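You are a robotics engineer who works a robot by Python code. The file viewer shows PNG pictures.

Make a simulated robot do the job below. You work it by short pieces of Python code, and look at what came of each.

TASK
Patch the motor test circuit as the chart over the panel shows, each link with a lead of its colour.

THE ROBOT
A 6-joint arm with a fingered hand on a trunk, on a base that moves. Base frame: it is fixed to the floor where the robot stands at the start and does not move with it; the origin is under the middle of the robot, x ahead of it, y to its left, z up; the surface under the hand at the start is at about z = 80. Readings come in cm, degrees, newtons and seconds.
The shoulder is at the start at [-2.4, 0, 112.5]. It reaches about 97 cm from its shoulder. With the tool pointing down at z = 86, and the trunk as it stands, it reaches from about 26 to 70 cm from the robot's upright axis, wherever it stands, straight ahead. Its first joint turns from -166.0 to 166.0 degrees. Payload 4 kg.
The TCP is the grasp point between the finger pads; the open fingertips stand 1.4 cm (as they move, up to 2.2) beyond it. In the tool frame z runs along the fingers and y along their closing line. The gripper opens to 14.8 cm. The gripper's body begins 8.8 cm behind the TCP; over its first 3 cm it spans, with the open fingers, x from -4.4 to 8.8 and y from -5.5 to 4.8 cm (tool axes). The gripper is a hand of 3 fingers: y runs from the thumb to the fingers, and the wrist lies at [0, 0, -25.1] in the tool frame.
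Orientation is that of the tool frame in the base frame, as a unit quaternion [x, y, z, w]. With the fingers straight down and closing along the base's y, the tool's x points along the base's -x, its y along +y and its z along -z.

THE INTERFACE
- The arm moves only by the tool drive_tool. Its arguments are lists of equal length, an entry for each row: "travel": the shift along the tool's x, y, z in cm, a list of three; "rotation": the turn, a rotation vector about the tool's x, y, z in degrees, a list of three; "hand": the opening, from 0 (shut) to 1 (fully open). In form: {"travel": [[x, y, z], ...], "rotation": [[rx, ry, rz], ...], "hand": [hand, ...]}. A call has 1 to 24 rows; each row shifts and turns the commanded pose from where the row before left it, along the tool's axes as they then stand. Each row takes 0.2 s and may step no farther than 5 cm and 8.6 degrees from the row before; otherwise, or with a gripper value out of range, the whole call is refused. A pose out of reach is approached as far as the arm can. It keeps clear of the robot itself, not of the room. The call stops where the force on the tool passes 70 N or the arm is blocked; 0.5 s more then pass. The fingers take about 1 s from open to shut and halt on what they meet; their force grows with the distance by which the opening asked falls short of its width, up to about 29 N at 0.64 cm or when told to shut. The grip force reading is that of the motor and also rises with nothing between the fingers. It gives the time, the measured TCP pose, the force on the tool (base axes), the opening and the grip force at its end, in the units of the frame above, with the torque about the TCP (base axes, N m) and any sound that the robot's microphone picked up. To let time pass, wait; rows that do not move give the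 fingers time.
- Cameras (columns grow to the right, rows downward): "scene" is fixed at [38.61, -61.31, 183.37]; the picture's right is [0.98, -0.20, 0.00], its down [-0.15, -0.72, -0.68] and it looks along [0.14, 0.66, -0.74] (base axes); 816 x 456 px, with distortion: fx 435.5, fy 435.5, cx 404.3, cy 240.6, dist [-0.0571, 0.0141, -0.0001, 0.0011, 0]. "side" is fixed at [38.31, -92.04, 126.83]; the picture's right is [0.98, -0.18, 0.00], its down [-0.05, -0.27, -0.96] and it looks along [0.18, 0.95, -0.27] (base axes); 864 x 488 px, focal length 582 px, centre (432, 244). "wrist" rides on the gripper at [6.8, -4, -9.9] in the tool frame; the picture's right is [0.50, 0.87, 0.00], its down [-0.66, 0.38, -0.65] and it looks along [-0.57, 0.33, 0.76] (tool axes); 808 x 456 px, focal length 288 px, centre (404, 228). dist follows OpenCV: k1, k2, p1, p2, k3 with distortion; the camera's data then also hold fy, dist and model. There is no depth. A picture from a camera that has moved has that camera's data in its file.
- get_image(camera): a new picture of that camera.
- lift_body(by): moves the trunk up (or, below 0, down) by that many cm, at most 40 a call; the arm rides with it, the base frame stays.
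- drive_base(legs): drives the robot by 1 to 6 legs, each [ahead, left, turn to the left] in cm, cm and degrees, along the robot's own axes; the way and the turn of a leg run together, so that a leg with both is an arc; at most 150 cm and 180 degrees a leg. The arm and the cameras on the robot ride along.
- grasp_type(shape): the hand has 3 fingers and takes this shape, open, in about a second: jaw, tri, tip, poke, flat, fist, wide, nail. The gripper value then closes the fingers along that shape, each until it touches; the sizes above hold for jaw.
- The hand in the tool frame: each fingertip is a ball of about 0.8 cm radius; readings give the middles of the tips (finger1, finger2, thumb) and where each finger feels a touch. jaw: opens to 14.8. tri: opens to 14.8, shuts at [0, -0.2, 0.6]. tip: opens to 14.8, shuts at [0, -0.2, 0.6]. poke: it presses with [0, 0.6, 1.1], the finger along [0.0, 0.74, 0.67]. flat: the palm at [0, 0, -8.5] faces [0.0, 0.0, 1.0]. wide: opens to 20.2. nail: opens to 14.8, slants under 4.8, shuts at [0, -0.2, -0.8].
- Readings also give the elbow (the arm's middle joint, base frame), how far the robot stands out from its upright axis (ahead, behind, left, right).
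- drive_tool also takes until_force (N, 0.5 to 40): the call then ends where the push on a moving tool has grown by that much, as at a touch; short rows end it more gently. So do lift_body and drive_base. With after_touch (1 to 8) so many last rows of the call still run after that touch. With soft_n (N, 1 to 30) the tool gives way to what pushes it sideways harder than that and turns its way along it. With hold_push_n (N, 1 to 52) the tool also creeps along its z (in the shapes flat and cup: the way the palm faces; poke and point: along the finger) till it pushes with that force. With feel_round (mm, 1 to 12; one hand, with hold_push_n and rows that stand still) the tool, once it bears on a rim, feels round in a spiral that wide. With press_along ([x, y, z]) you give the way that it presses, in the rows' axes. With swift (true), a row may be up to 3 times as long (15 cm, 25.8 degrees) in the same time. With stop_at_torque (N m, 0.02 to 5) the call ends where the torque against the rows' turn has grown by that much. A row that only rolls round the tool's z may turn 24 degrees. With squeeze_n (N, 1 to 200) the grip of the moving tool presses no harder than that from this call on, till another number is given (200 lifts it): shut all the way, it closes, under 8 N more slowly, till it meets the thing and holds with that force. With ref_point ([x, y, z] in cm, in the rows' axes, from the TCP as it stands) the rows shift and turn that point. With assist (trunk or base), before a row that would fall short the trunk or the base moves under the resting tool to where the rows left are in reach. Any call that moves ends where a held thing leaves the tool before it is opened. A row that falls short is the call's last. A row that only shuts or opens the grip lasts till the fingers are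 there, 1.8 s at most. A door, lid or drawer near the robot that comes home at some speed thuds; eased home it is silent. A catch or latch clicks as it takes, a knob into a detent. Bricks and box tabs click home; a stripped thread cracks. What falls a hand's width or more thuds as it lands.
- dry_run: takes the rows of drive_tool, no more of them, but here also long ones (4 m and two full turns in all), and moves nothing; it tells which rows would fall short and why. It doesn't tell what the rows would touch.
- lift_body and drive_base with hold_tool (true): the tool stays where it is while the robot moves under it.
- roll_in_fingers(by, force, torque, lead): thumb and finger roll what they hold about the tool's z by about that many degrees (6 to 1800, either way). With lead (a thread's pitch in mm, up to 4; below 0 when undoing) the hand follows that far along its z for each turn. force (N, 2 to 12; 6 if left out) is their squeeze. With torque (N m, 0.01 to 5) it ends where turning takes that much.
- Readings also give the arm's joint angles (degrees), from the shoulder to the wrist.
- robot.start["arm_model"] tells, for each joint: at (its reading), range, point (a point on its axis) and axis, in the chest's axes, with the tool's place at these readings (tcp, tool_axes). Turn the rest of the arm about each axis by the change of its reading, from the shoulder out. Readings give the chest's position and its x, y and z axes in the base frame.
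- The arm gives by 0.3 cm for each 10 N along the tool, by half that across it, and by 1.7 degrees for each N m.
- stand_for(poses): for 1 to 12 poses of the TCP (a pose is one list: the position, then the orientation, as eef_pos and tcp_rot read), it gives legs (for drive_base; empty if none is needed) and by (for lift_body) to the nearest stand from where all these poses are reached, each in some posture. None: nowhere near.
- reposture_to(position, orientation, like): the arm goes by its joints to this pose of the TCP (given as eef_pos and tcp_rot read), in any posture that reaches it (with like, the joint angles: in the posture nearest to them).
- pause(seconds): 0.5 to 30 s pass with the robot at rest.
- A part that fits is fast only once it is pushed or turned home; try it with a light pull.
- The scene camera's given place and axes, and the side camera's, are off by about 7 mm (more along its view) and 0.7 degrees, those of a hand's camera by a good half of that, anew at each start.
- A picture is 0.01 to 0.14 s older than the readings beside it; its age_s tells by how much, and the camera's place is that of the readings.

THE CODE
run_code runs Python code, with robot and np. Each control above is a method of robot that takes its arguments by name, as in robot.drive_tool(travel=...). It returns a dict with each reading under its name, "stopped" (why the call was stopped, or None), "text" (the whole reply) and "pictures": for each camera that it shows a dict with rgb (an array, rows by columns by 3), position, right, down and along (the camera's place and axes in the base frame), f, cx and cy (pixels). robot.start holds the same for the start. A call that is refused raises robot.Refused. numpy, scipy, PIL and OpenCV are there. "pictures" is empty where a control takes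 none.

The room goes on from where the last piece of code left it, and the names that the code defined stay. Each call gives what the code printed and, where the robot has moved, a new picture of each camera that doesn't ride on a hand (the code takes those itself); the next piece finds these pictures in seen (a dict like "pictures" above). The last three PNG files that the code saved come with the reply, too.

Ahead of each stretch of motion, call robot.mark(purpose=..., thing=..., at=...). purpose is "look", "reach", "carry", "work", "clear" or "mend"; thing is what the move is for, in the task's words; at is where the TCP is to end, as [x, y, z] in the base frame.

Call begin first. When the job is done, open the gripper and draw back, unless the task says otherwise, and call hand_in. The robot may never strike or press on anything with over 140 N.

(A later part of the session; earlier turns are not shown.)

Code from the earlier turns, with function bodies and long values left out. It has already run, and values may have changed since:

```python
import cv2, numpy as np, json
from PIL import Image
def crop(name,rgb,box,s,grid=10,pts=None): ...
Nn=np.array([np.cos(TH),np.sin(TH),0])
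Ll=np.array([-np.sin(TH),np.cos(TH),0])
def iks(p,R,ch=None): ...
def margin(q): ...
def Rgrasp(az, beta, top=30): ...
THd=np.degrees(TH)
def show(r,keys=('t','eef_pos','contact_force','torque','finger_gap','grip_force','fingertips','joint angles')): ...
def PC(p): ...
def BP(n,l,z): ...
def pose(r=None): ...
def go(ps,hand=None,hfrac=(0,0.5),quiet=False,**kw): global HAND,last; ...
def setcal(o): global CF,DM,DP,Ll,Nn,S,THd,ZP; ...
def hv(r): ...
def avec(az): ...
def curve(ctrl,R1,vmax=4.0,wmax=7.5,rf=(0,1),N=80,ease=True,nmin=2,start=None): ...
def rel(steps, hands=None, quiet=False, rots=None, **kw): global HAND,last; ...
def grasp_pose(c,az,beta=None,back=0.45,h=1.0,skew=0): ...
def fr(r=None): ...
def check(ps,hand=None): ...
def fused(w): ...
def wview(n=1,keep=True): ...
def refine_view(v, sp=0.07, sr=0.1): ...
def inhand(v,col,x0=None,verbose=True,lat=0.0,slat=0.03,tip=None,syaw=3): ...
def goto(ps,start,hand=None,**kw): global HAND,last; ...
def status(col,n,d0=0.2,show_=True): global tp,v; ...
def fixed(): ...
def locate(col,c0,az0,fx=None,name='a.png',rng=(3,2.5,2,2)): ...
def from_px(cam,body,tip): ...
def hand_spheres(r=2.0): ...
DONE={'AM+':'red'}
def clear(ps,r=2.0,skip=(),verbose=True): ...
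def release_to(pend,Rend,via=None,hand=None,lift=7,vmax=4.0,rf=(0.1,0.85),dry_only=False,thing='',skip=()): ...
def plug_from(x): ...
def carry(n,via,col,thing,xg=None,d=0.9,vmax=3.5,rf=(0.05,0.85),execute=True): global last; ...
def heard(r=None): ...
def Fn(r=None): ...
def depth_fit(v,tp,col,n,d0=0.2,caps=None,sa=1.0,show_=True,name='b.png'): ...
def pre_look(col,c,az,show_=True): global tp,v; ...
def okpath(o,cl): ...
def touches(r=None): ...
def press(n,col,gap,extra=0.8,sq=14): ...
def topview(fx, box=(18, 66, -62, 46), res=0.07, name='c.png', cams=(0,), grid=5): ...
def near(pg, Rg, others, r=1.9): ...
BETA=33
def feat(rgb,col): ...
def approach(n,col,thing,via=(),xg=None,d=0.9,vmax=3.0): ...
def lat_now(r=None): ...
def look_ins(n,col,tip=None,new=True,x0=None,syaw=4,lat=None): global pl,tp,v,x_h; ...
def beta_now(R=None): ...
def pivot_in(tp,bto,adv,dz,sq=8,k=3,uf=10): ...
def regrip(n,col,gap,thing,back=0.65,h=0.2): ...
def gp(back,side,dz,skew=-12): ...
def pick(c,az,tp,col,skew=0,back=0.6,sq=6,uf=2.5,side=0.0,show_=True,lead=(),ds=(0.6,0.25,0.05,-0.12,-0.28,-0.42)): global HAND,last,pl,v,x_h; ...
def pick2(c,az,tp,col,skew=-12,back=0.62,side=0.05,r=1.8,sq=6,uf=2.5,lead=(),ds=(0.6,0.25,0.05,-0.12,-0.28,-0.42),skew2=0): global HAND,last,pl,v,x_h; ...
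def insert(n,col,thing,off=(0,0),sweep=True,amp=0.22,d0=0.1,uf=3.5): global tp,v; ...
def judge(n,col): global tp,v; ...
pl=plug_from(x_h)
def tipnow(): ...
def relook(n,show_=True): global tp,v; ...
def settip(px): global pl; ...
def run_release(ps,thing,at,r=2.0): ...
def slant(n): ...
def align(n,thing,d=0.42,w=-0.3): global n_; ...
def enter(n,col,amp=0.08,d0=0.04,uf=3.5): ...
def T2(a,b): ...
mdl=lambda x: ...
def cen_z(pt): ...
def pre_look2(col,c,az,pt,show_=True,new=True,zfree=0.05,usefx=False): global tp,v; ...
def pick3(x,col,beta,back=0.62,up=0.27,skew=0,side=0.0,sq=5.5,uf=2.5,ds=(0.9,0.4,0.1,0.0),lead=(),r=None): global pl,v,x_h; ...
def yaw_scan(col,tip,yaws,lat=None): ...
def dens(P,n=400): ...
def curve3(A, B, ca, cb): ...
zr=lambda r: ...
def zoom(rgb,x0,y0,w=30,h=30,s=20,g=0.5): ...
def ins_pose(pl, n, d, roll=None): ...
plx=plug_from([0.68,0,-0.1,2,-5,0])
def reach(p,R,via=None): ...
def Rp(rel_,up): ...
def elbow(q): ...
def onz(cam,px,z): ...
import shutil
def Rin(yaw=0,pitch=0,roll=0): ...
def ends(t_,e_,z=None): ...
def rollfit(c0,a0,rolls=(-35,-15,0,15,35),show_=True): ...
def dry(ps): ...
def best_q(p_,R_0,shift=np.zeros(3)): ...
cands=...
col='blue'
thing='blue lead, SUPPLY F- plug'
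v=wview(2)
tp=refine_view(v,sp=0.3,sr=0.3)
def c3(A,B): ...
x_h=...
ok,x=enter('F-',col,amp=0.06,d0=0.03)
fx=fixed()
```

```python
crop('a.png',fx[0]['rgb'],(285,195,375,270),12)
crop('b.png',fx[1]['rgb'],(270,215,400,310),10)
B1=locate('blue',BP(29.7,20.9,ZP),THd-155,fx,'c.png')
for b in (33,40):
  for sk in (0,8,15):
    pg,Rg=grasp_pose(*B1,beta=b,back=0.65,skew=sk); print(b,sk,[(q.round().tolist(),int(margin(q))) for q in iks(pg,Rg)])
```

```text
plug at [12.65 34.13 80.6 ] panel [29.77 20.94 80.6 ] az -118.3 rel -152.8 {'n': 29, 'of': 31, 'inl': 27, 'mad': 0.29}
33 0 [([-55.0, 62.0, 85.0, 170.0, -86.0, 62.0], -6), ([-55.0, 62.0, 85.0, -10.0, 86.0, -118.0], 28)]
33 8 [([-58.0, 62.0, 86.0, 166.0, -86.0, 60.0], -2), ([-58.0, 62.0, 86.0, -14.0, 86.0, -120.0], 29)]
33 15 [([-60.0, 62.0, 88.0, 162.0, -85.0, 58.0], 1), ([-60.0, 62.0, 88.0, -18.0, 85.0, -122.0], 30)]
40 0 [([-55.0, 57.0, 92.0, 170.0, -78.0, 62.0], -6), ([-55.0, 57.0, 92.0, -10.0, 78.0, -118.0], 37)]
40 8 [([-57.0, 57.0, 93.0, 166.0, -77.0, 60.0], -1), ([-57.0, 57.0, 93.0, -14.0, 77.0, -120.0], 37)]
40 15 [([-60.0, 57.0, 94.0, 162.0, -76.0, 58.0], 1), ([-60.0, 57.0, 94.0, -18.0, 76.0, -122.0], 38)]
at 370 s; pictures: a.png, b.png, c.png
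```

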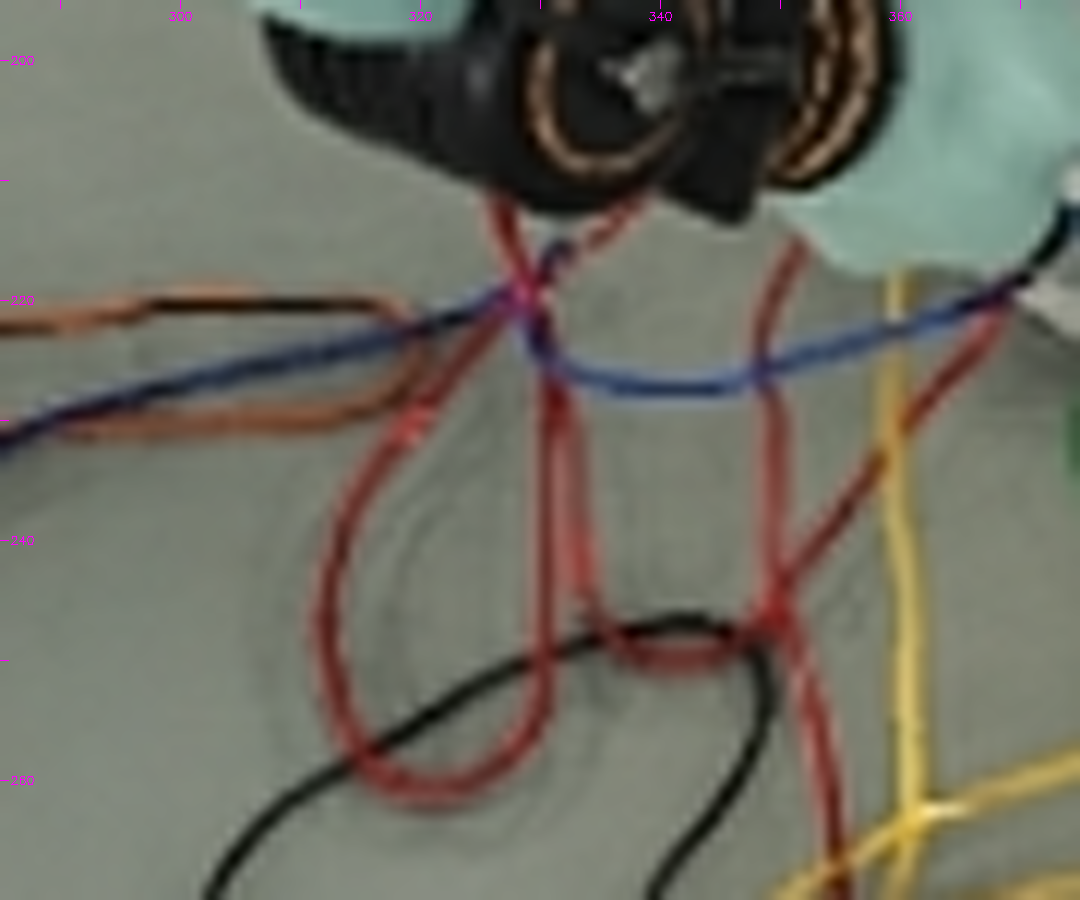

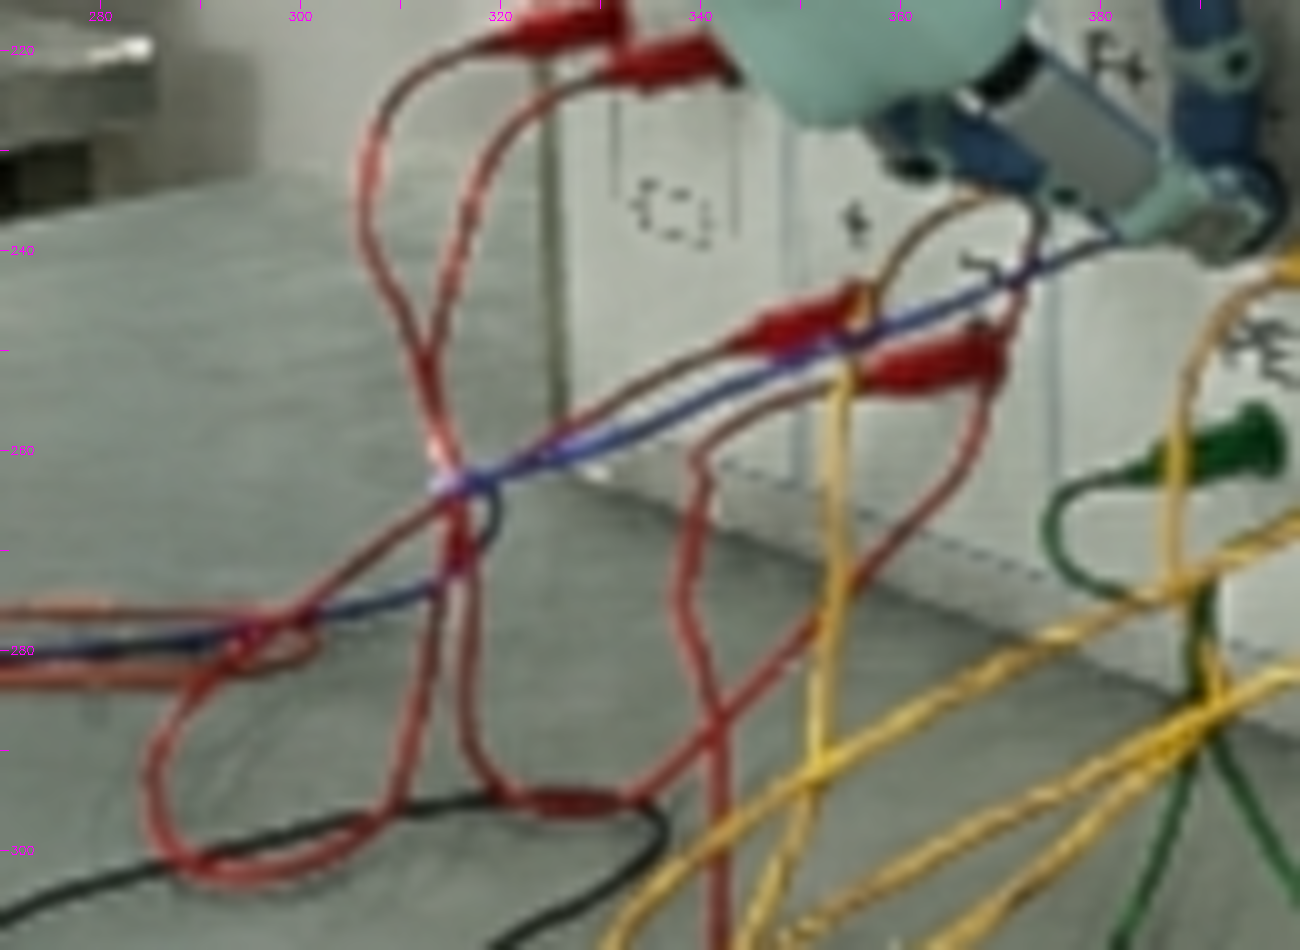

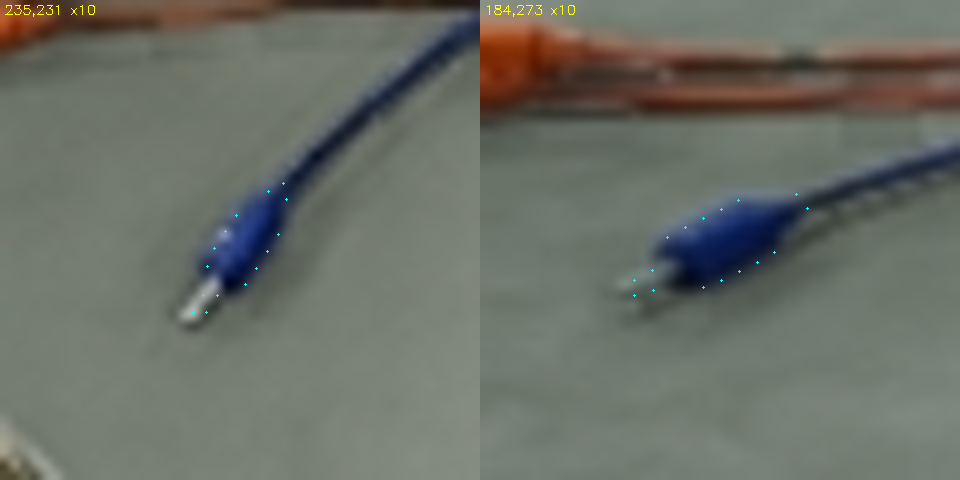

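```python
for sh in (8,10,12,15):
    print(sh,[(sk,best_q(*grasp_pose(*B1,back=0.65,skew=sk),shift=sh*Ll)) for sk in (-5,0)],[(n,best_q(*ins_pose(plx,n,0),shift=sh*Ll)) for n in ('F2','T+','SP+')],best_q(*grasp_pose(*cands['O2'],back=0.65),shift=sh*Ll))
w=wview(1,keep=False); Image.fromarray(w['rgb']).save('a.png')
```

```text
8 [(-5, ([-45, 59, 90, 167, -83, 60], -2)), (0, ([-47, 59, 91, 164, -82, 59], 0))] [('F2', ([-1, 39, 99, -64, -27, 100], 47)), ('T+', ([11, 45, 74, -105, -35, 139], 32)), ('SP+', ([17, 71, 40, -114, -43, 148], 24))] ([-35, 54, 104, -144, -67, 75], 19)
10 [(-5, ([-43, 59, 91, 165, -82, 59], -1)), (0, ([-45, 58, 92, 162, -81, 58], 1))] [('F2', ([1, 40, 96, -69, -28, 104], 50)), ('T+', ([12, 47, 69, -108, -37, 142], 29)), ('SP+', ([18, 77, 27, -120, -47, 156], 15))] ([-33, 54, 104, -146, -67, 75], 17)
12 [(-5, ([-41, 58, 92, 164, -82, 58], 0)), (0, ([-43, 58, 93, 161, -81, 57], 3))] [('F2', ([3, 41, 94, -73, -28, 108], 53)), ('T+', ([14, 50, 64, -111, -39, 146], 26)), ('SP+', None)] ([-31, 54, 104, -148, -68, 74], 15)
15 [(-5, ([-38, 58, 93, 161, -81, 56], 2)), (0, ([-39, 57, 94, 158, -80, 55], 5))] [('F2', ([5, 43, 89, -80, -30, 114], 58)), ('T+', ([15, 54, 55, -116, -42, 151], 20)), ('SP+', None)] ([-27, 54, 103, -151, -69, 73], 13)
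at 370 s; pictures: a.png
```

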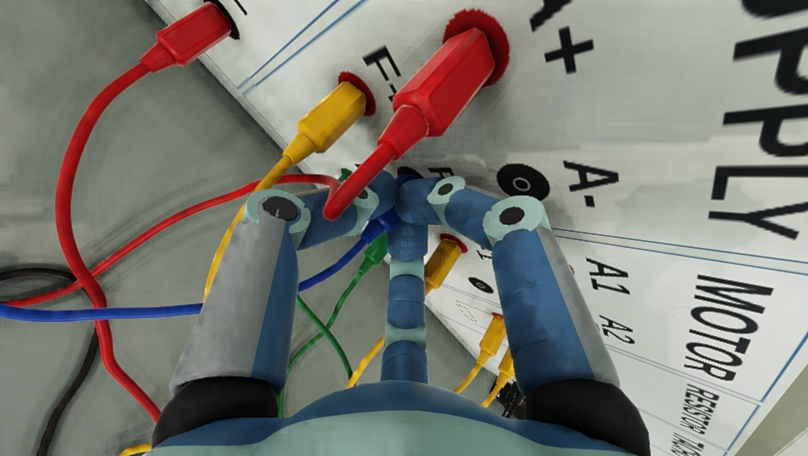

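```python
print('table leg foot',PC(onz(fx[0],(252,333),0)),'next table corner',PC(onz(fx[0],(100,205),80)),PC(onz(fx[0],(290,122),80)),'wheel',PC(onz(fx[0],(272,412),5)),PC(onz(fx[0],(255,365),20)))
thing='blue lead, MOTOR F2 plug'
p,R=pose(); back=-R[:,2]; pe=BP(47,-3,104); Re=Rgrasp(THd-22,BETA)
ps=[(p,R),(p+0.8*back,R)]; ps+=curve([p+9*back-0.8*Ll,pe],Re,vmax=3.5,rf=(0.4,1),start=ps[-1]); o=check(ps); cl=clear(ps[3:]); t_=dry(ps); print(t_)
```

```text
table leg foot [24.53 55.09  0.  ] next table corner [ 3.33 83.73 80.  ] [81.97 76.47 80.  ] wheel [ 8.52 13.95  5.  ] [14.06 27.65 20.  ]
rows 9 end [-25.   8. 142.  21. -35.  46.] max err 0.01 min margin 5.0 min|j6| 22.0 max step 16.0
clearance {'panel': 3.7, 'table': 15.1, 'plugs': 2.7} {'panel': (0, np.int64(0)), 'table': (0, np.int64(20)), 'plugs': (0, ('F-', 20))}
every row is in reach
at 370 s; pictures: scene, side
```

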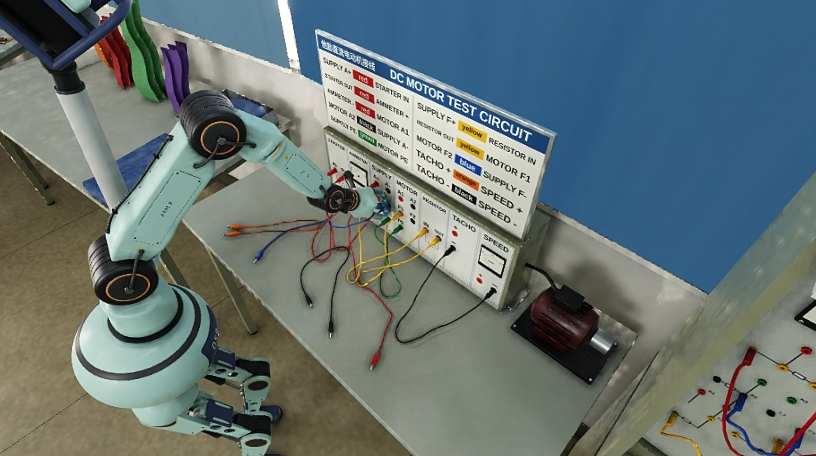

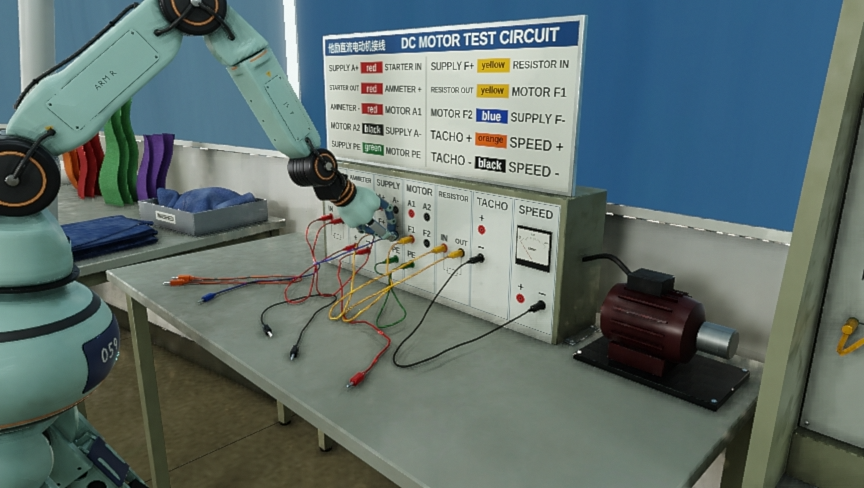

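```python
if okpath(o,cl) and 'short' not in t_:
    robot.mark(purpose='reach',thing=thing,at=list(map(float,grasp_pose(*B1)[0])))
    go(ps,[hv(1.55),hv(1.7)]+[hv(2.0)]*(len(ps)-2))
    d=15*Ll; last=robot.drive_base(legs=[[float(d[0]),float(d[1]),0]]); show(last); print(PC(pose()[0]),[l for l in last['text'].split('\n') if 'robot x' in l])
    fx=fixed(); B1=locate('blue',*B1,fx,'a.png'); topview(fx,box=(18,66,-15,50),res=0.06,cams=(0,))
    c,az=B1; pg,Rg=grasp_pose(c,az,back=0.65); pre=pg+[0,0,1.6]-0.3*avec(az); print(best_q(pg,Rg))
```

```text
stopped: None | t=373.1 eef_pos=[40.31, 23.94, 104.0] contact_force=[0.3, 0.3, -0.3] torque=[0.02, 0.01, 0.03] finger_gap=2.35 grip_force=0.2 fingertips=[[1.75, 0.98, 0.51], [-1.72, 0.96, 0.64], [-0.04, -1.97, 0.57]] joint angles=[-24.8, 7.7, 0.0, 141.5, 21.4, -34.7, 45.8]
    ["joints allow a turn about the tool's z of: [120.0, -210.0]"]
stopped: None | t=375.2 eef_pos=[31.86, 36.44, 103.91] contact_force=[0.0, 0.2, 0.3] torque=[0.02, 0.03, 0.0] finger_gap=2.35 grip_force=0.0 fingertips=[[1.75, 0.98, 0.51], [-1.72, 0.96, 0.64], [-0.04, -1.97, 0.57]] joint angles=[-24.9, 7.8, 0.0, 141.4, 21.6, -34.6, 45.7]
[ 46.91  11.95 103.91] ['robot x, y, heading: [-13.87, 19.19, 0.1]']
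plug at [12.58 34.05 80.6 ] panel [29.67 20.91 80.6 ] az -115.8 rel -150.3 {'n': 30, 'of': 31, 'inl': 30, 'mad': 0.39}
([-40, 57, 95, 157, -79, 55], 7)
at 375 s; pictures: scene, side, a.png, c.png
```

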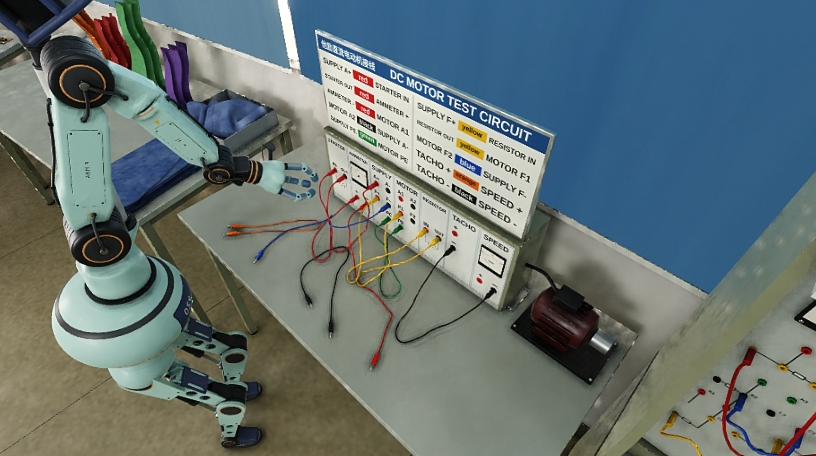

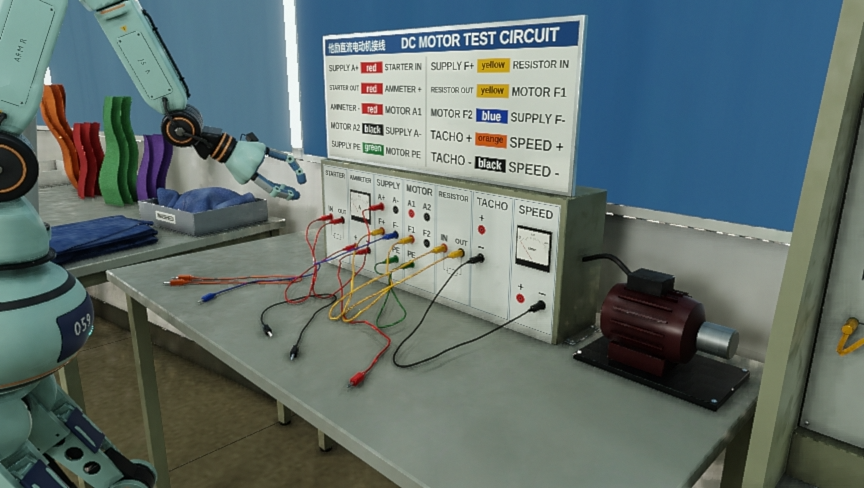

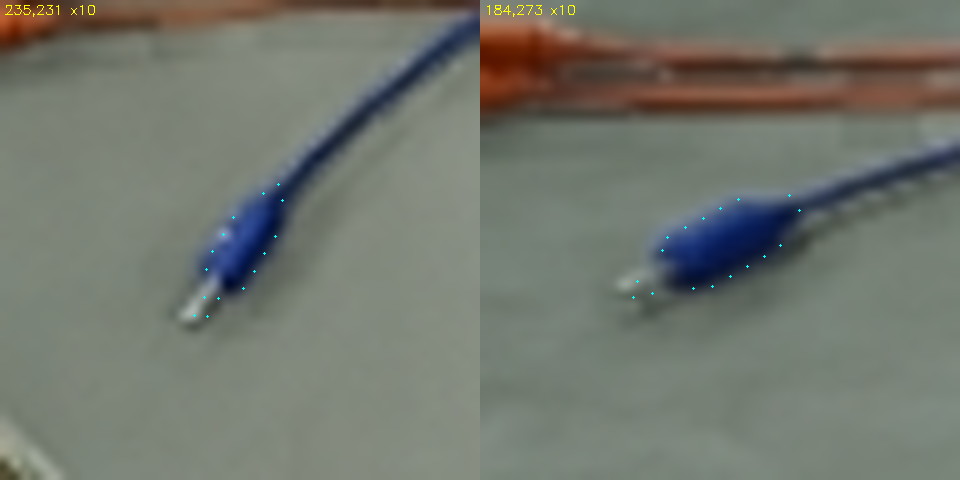

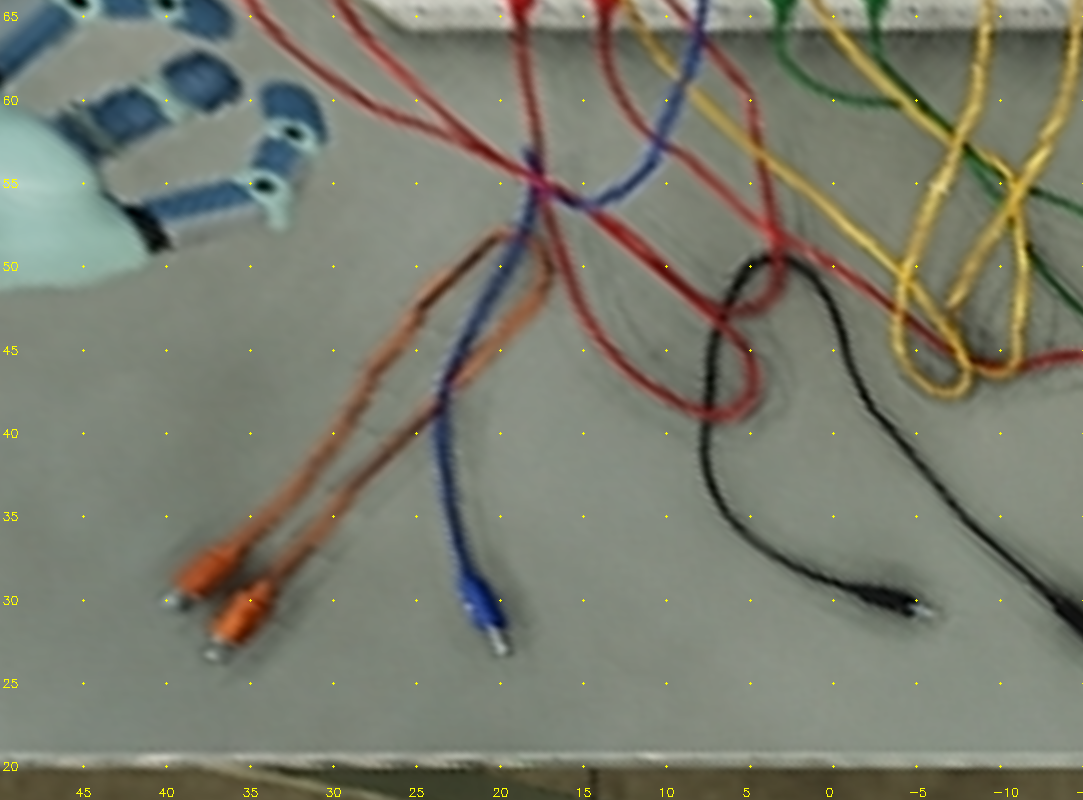

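```python
az=THd-153; pg,Rg=grasp_pose(c,az,back=0.65); pre=pg+[0,0,1.6]-0.3*avec(az)
ps=curve([BP(45,15,103),BP(33,22,97),pre],Rg,vmax=3.5,wmax=8.2,rf=(0,0.82)); o=check(ps); cl=clear(ps); t_=dry(ps); print(t_)
if okpath(o,cl) and 'short' not in t_:
    robot.mark(purpose='reach',thing=thing,at=pg.tolist()); go(ps,hv(2.0)); c,az=pre_look(col,c,az); Image.fromarray(v['rgb']).save('a.png')
```

```text
rows 19 end [-40.  56.  94. 158. -81.  55.] max err 0.01 min margin 5.0 min|j6| 37.0 max step 18.0
clearance {'panel': 7.1, 'table': 1.6, 'plugs': 6.8} {'panel': (15, np.int64(33)), 'table': (18, np.int64(10)), 'plugs': (18, ('ST_IN', 33))}
every row is in reach
stopped: None | t=379.4 eef_pos=[13.03, 34.9, 83.51] contact_force=[-0.3, 0.0, 0.4] torque=[-0.03, 0.01, 0.02] finger_gap=2.35 grip_force=0.0 fingertips=[[1.75, 0.98, 0.51], [-1.72, 0.96, 0.64], [-0.04, -1.97, 0.57]] joint angles=[-39.5, 55.6, 0.0, 94.4, 158.6, -81.3, 55.5]
    ["joints allow a turn about the tool's z of: [110.0, -220.0]"]
wrist fit [  12.55   34.07 -120.87] {'n': 51, 'of': 53, 'inl': 49, 'mad': 0.29} moved by [-0.03  0.02] -2.4
at 379 s; pictures: scene, side, b.png, a.png
```

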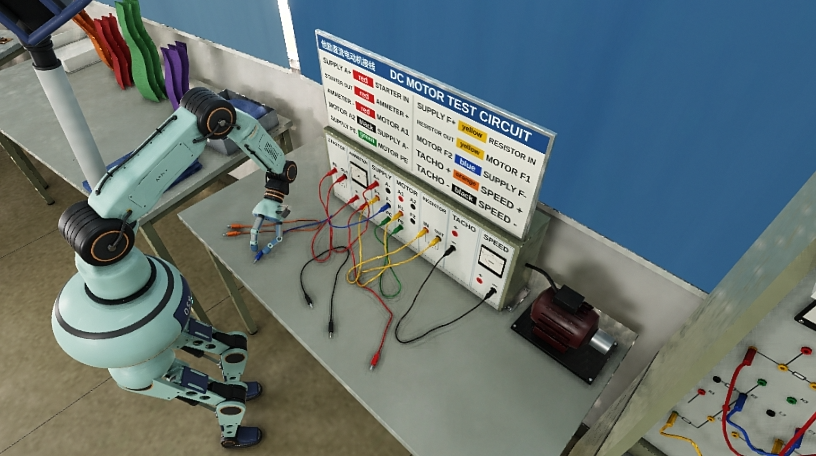

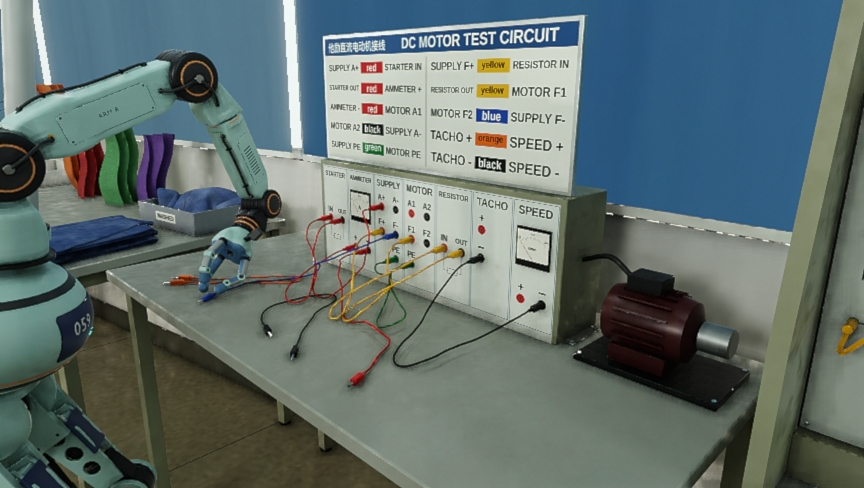

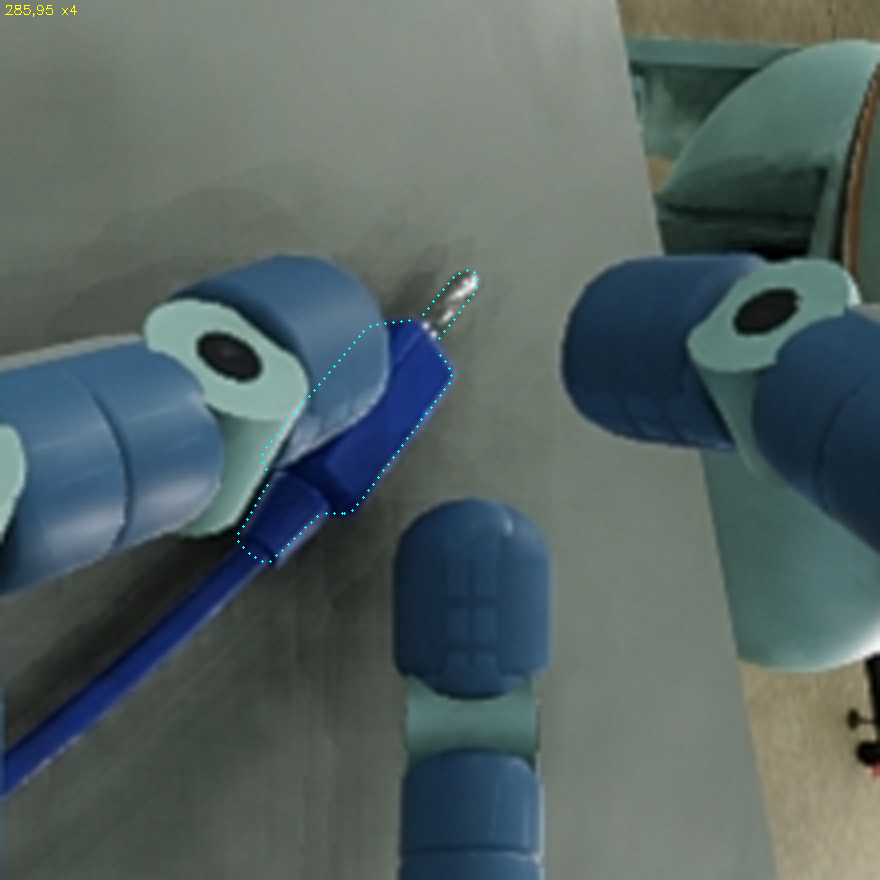

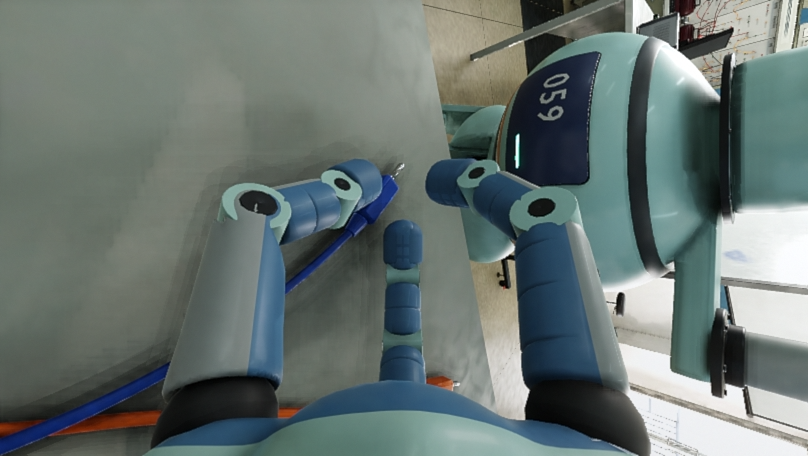

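```python
print(best_q(*grasp_pose(c,az,back=0.62)))
print(pick(c,az,tp,col,skew=0,back=0.62,side=0.0,sq=5.5))
```

```text
([-38, 58, 93, 160, -80, 56], 4)
stopped: None | t=382.2 eef_pos=[13.11, 34.74, 81.78] contact_force=[0.4, 0.5, -0.2] torque=[0.0, -0.02, 0.0] finger_gap=1.37 grip_force=3.3 fingertips=[[0.9, 0.46, 0.46], [-1.1, 0.8, 0.51], [0.04, -1.39, 0.59]] joint angles=[-38.5, 57.5, 0.0, 93.5, 159.6, -79.8, 55.7]
    ['mean force: [0.38, 0.15, 0.77]', 'touch: [-, [-0.96, 0.26, 0.6], [-0.31, -0.89, 0.61]]', "joints allow a turn about the tool's z of: [110.0, -220.0]", 'a touch in row 6; it went on from row 7']
TCP over plan -0.2 tips z [82.37 81.04 80.9 ] r [1.01 1.36 1.39] [None, [-0.96, 0.26, 0.6], [-0.31, -0.89, 0.61]]
in hand [ 0.71 -0.   -0.71 -0.64 13.21 -8.02] {'n': 21, 'of': 26, 'inl': 20, 'mad': 0.36}
True
at 382 s; pictures: scene, side, a.png
```

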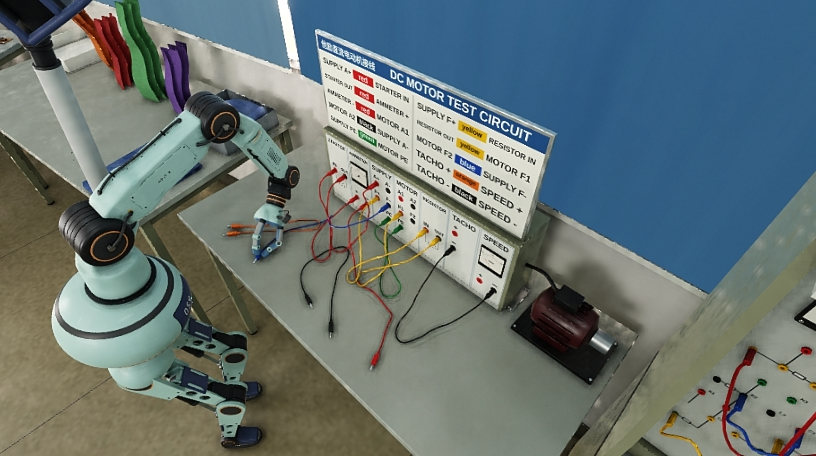

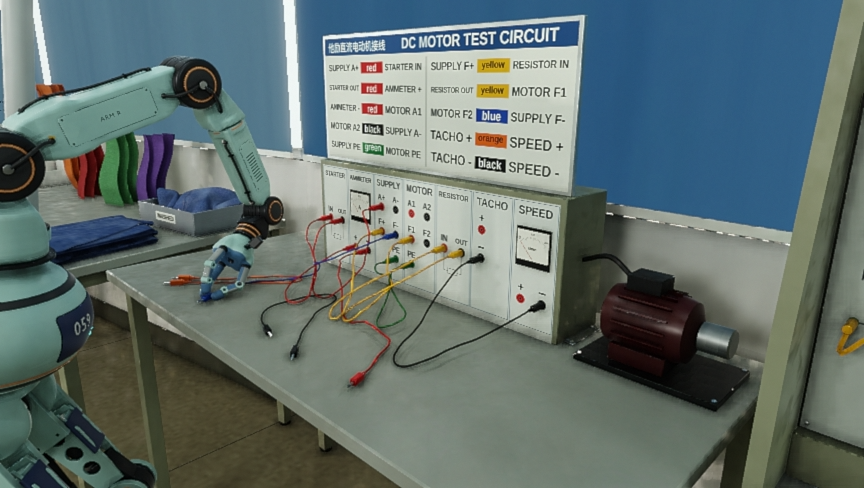

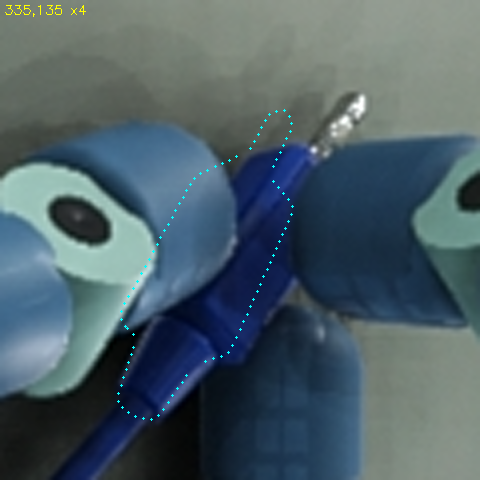

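```python
ROLL=0
p,R=pose(); pi_,Ri=ins_pose(plug_from([0.68,0,-0.1,0,-6,0]),'F2',1.0)
ps=[(p+[0,0,0.15],R),(p+[0,0,0.9],R)]
ps+=curve([p+[0,0,12],BP(36,9,103),BP(44,-10,102),pi_-8*Nn+[0,0,2],pi_],Ri,vmax=3.3,wmax=8.3,rf=(0.04,0.8),start=ps[-1])
print(np.array([PC(q) for q,_ in ps]).round(1)); o=check(ps); cl=clear(ps[2:],r=1.4); t_=dry(ps); print(t_)
if o[:,6].max()<0.1 and o[:,7].min()>2 and cl['plugs']>0.4 and cl['panel']>1.5 and 'short' not in t_:
    robot.mark(purpose='carry',thing=thing,at=pi_.tolist()); go(ps); print(fr())
    x_h=np.array([0.68,0,-0.1,0,-4,0]); look_ins('F2',col); Image.fromarray(v['rgb']).save('a.png')
```

```text
[[ 30.5  21.2  81.9]
 [ 30.5  21.2  82.7]
 [ 30.6  21.   84.5]
 [ 30.8  20.5  86.8]
 [ 31.2  19.6  88.8]
 [ 31.8  18.4  90.7]
 [ 32.4  16.9  92.4]
 [ 33.2  15.2  94. ]
 [ 34.2  13.3  95.3]
 [ 35.2  11.2  96.5]
 [ 36.3   9.1  97.4]
 [ 37.5   6.9  98.2]
 [ 38.8   4.6  98.7]
 [ 40.1   2.4  99.1]
 [ 41.5   0.3  99.3]
 [ 42.9  -1.7  99.3]
 [ 44.4  -3.6  99.1]
 [ 45.9  -5.3  98.8]
 [ 47.5  -6.8  98.4]
 [ 49.   -8.1  97.9]
 [ 50.6  -9.2  97.3]
 [ 52.5 -10.2  96.5]
 [ 55.4 -11.2  95.3]
 [ 58.4 -11.5  94.2]
 [ 59.9 -11.6  93.8]]
rows 25 end [  6.  43.  89. -85. -31. 116.] max err 0.01 min margin 4.0 min|j6| 27.0 max step 25.0
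clearance {'panel': 2.5, 'table': 2.7, 'plugs': 1.8} {'panel': (22, np.int64(0)), 'table': (0, np.int64(20)), 'plugs': (22, ('F1', 22))}
every row is in reach
stopped: None | t=388.2 eef_pos=[55.67, 24.09, 93.79] contact_force=[0.1, -0.1, 0.3] torque=[-0.02, 0.02, 0.0] finger_gap=1.17 grip_force=3.0 fingertips=[[0.63, 0.41, 0.32], [-1.21, 0.82, 0.6], [0.03, -1.28, 0.47]] joint angles=[6.3, 42.8, 0.0, 89.5, -84.4, -31.2, 115.9]
    ['touch: [-, [-0.9, 0.13, 0.63], [-0.32, -0.78, 0.41]]', "joints allow a turn about the tool's z of: [50.0, -290.0]"]
(array([0.75, 1.46, 1.28]), array([0.32, 0.6 , 0.47]))
['A2', 'F2']
view shift [-0.02  0.08  0.02 -0.01  0.    0.01] res px 0.06
lat -0.04 in hand [  0.94  -0.01   0.01   1.92 -13.54   1.04] axis height at pinch -0.22 {'n': 30, 'of': 31, 'inl': 30, 'mad': 0.11}
tip - socket (n,l,z) [-0.98 -0.01  0.55] axis [0.99 0.03 0.13] tip px [436.99 154.27]
at 388 s; pictures: scene, side, b.png, a.png
```

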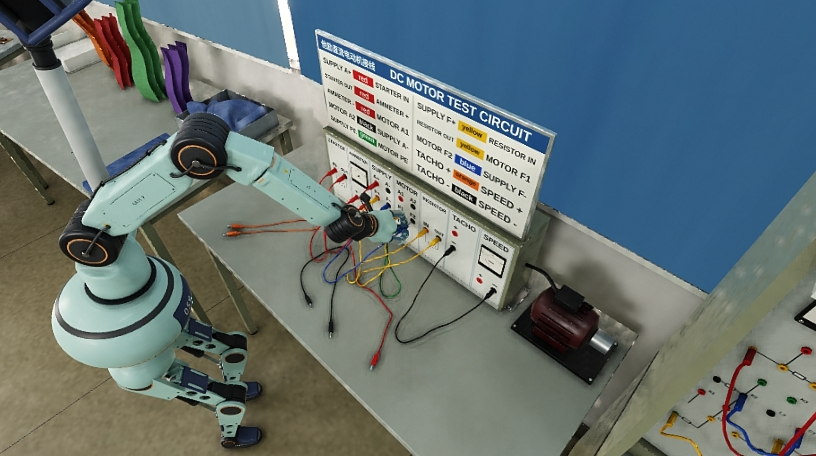

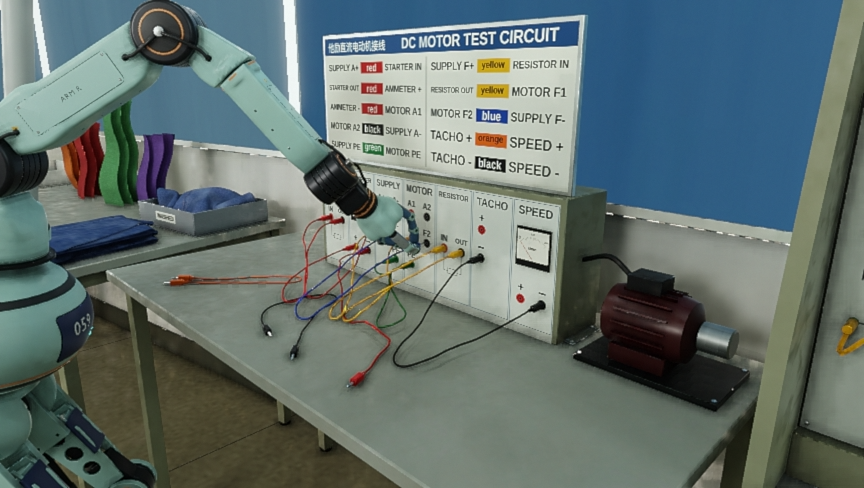

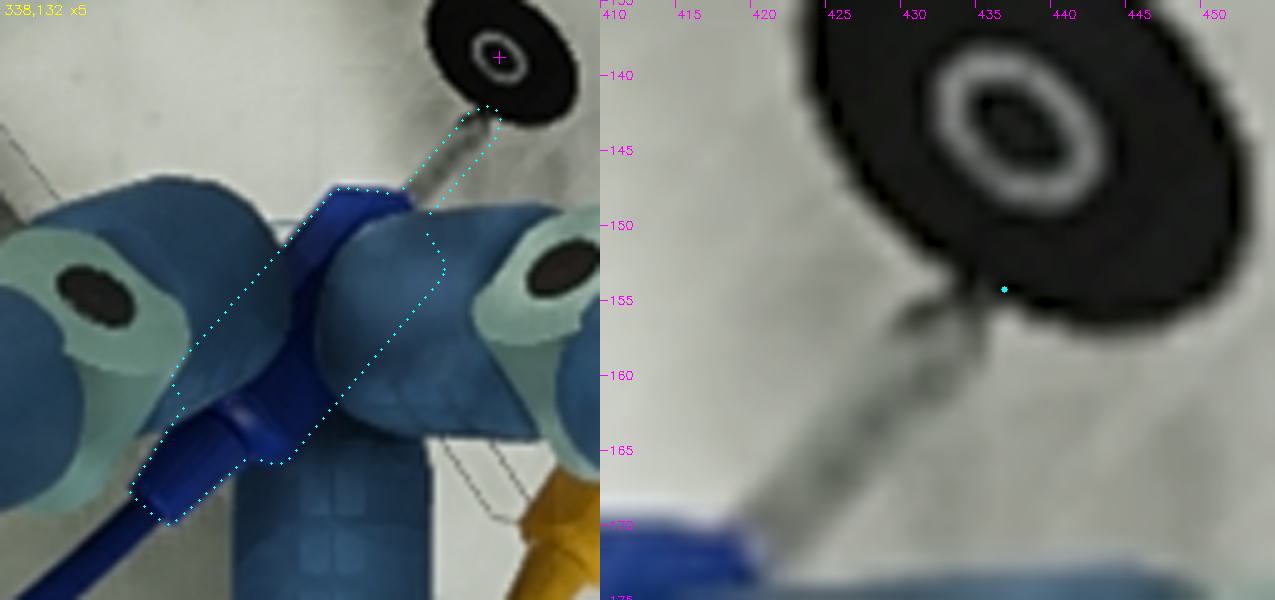

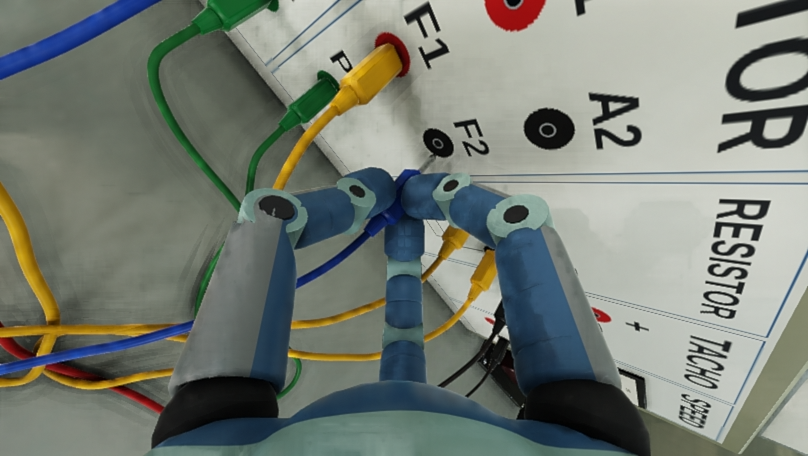

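```python
robot.mark(purpose='work',thing=thing,at=ins_pose(pl,'F2',-1.6)[0].tolist())
rel([[0,0,0]],[0.5/14.8],squeeze_n=5.5); look_ins('F2',col)
```

```text
stopped: None | t=388.6 eef_pos=[55.67, 24.08, 93.84] contact_force=[0.0, -0.5, -0.2] torque=[0.0, 0.0, 0.0] finger_gap=1.18 grip_force=2.9 fingertips=[[0.82, 0.51, 0.47], [-1.21, 0.82, 0.6], [0.03, -1.28, 0.47]] joint angles=[6.3, 42.7, 0.0, 89.6, -84.0, -31.2, 115.5]
    ['mean force: [-0.03, -0.04, 0.21]', 'touch: [-, [-0.84, 0.16, 0.59], [-0.3, -0.78, 0.61]]', "joints allow a turn about the tool's z of: [50.0, -290.0]"]
['A2', 'F1', 'F2']
view shift [-0.01  0.07  0.03  0.01 -0.    0.01] res px 0.03
lat -0.04 in hand [  0.94  -0.02  -0.01   0.83 -12.58  -1.18] axis height at pinch -0.22 {'n': 32, 'of': 32, 'inl': 32, 'mad': 0.1}
tip - socket (n,l,z) [-0.98 -0.11  0.54] axis [0.99 0.01 0.12] tip px [436.68 155.34]
at 389 s; pictures: scene, side, b.png
```

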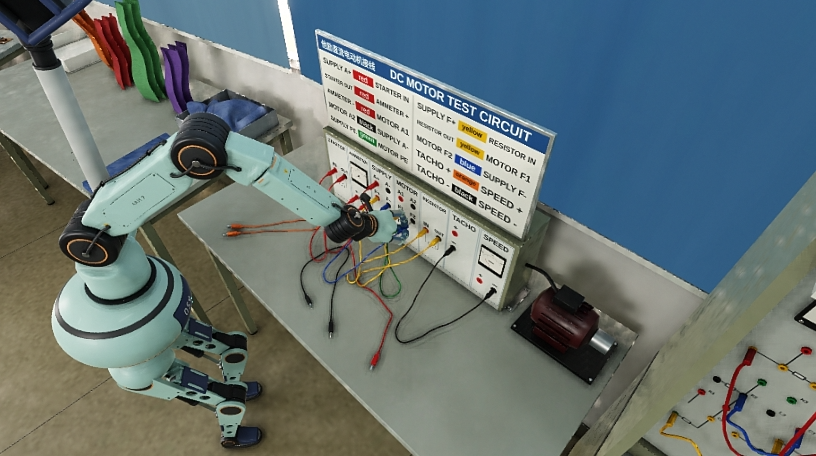

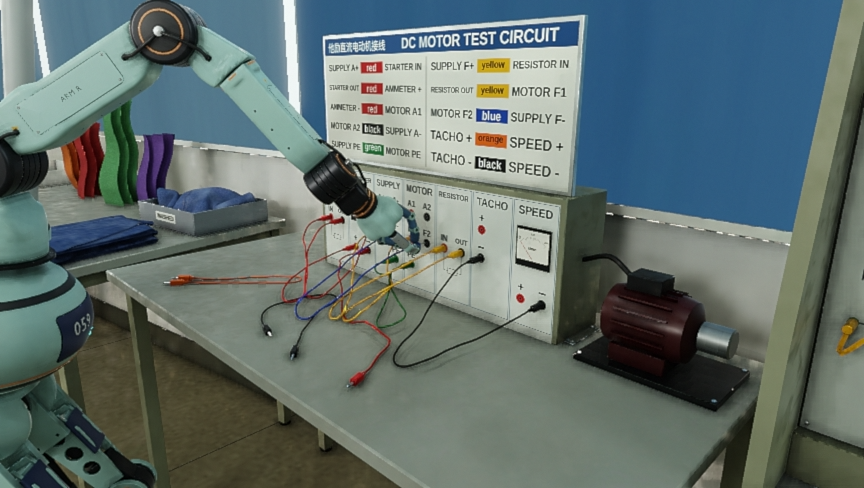

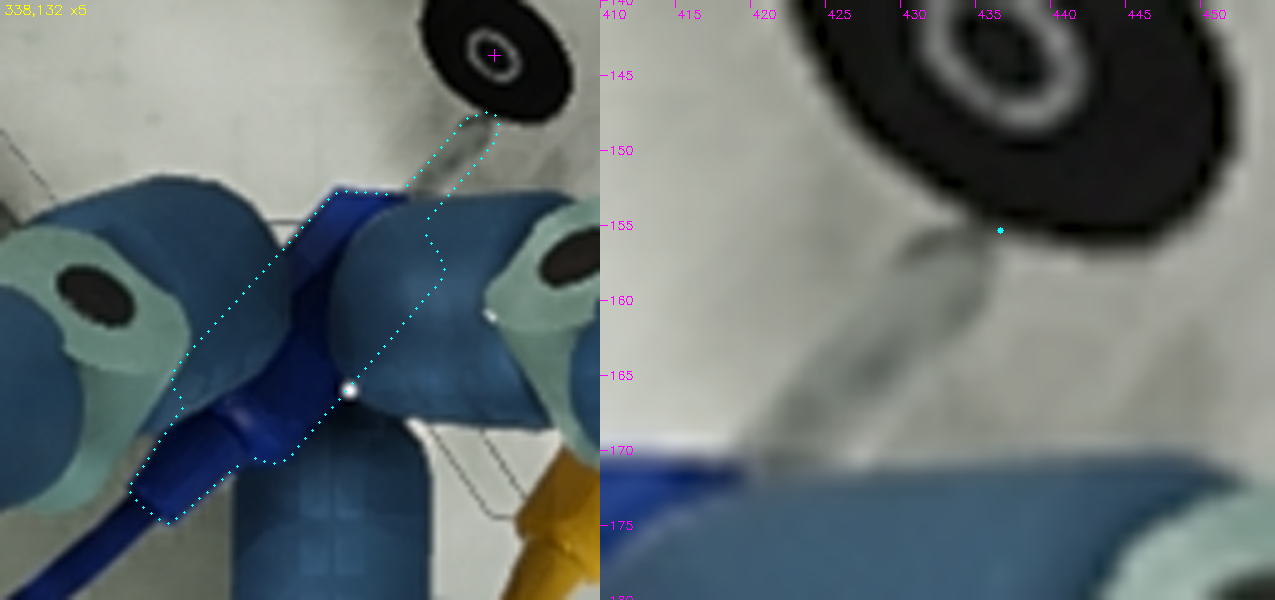

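```python
look_ins('F2',col,tip=(435.5,155.4),new=False,x0=x_h)
shutil.copy('b.png','a.png')
clear([ins_pose(pl,'F2',-0.6)],r=1.4)
align('F2',thing)
```

```text
lat -0.04 in hand [  0.96  -0.03  -0.03   0.52 -11.22  -2.21] axis height at pinch -0.22 {'n': 32, 'of': 33, 'inl': 31, 'mad': 0.11}
tip - socket (n,l,z) [-0.95 -0.13  0.44] axis [1.   0.   0.09] tip px [435.67 155.53]
clearance {'panel': 1.1, 'table': 12.1, 'plugs': 1.2} {'panel': (0, np.int64(0)), 'table': (0, np.int64(20)), 'plugs': (0, ('F1', 23))}
stopped: None | t=389.5 eef_pos=[56.06, 24.71, 94.18] contact_force=[-0.6, -0.2, -0.1] torque=[-0.01, -0.01, 0.0] finger_gap=1.17 grip_force=2.9 fingertips=[[0.82, 0.51, 0.47], [-1.21, 0.82, 0.6], [0.05, -1.27, 0.6]] joint angles=[4.7, 42.4, 0.0, 85.9, -100.1, -27.7, 132.4]
    ['touch: [-, [-0.83, 0.18, 0.59], [-0.27, -0.78, 0.62]]', "joints allow a turn about the tool's z of: [40.0, -300.0]"]
view shift [-0.03  0.07  0.02 -0.02 -0.02  0.  ] res px 0.09
tip by the old estimate [-0.42  0.15  0.3 ] px [435.67 155.53] hole px [437.05 153.16] target seen True
at 389 s; pictures: scene, side, a.png, b.png
```

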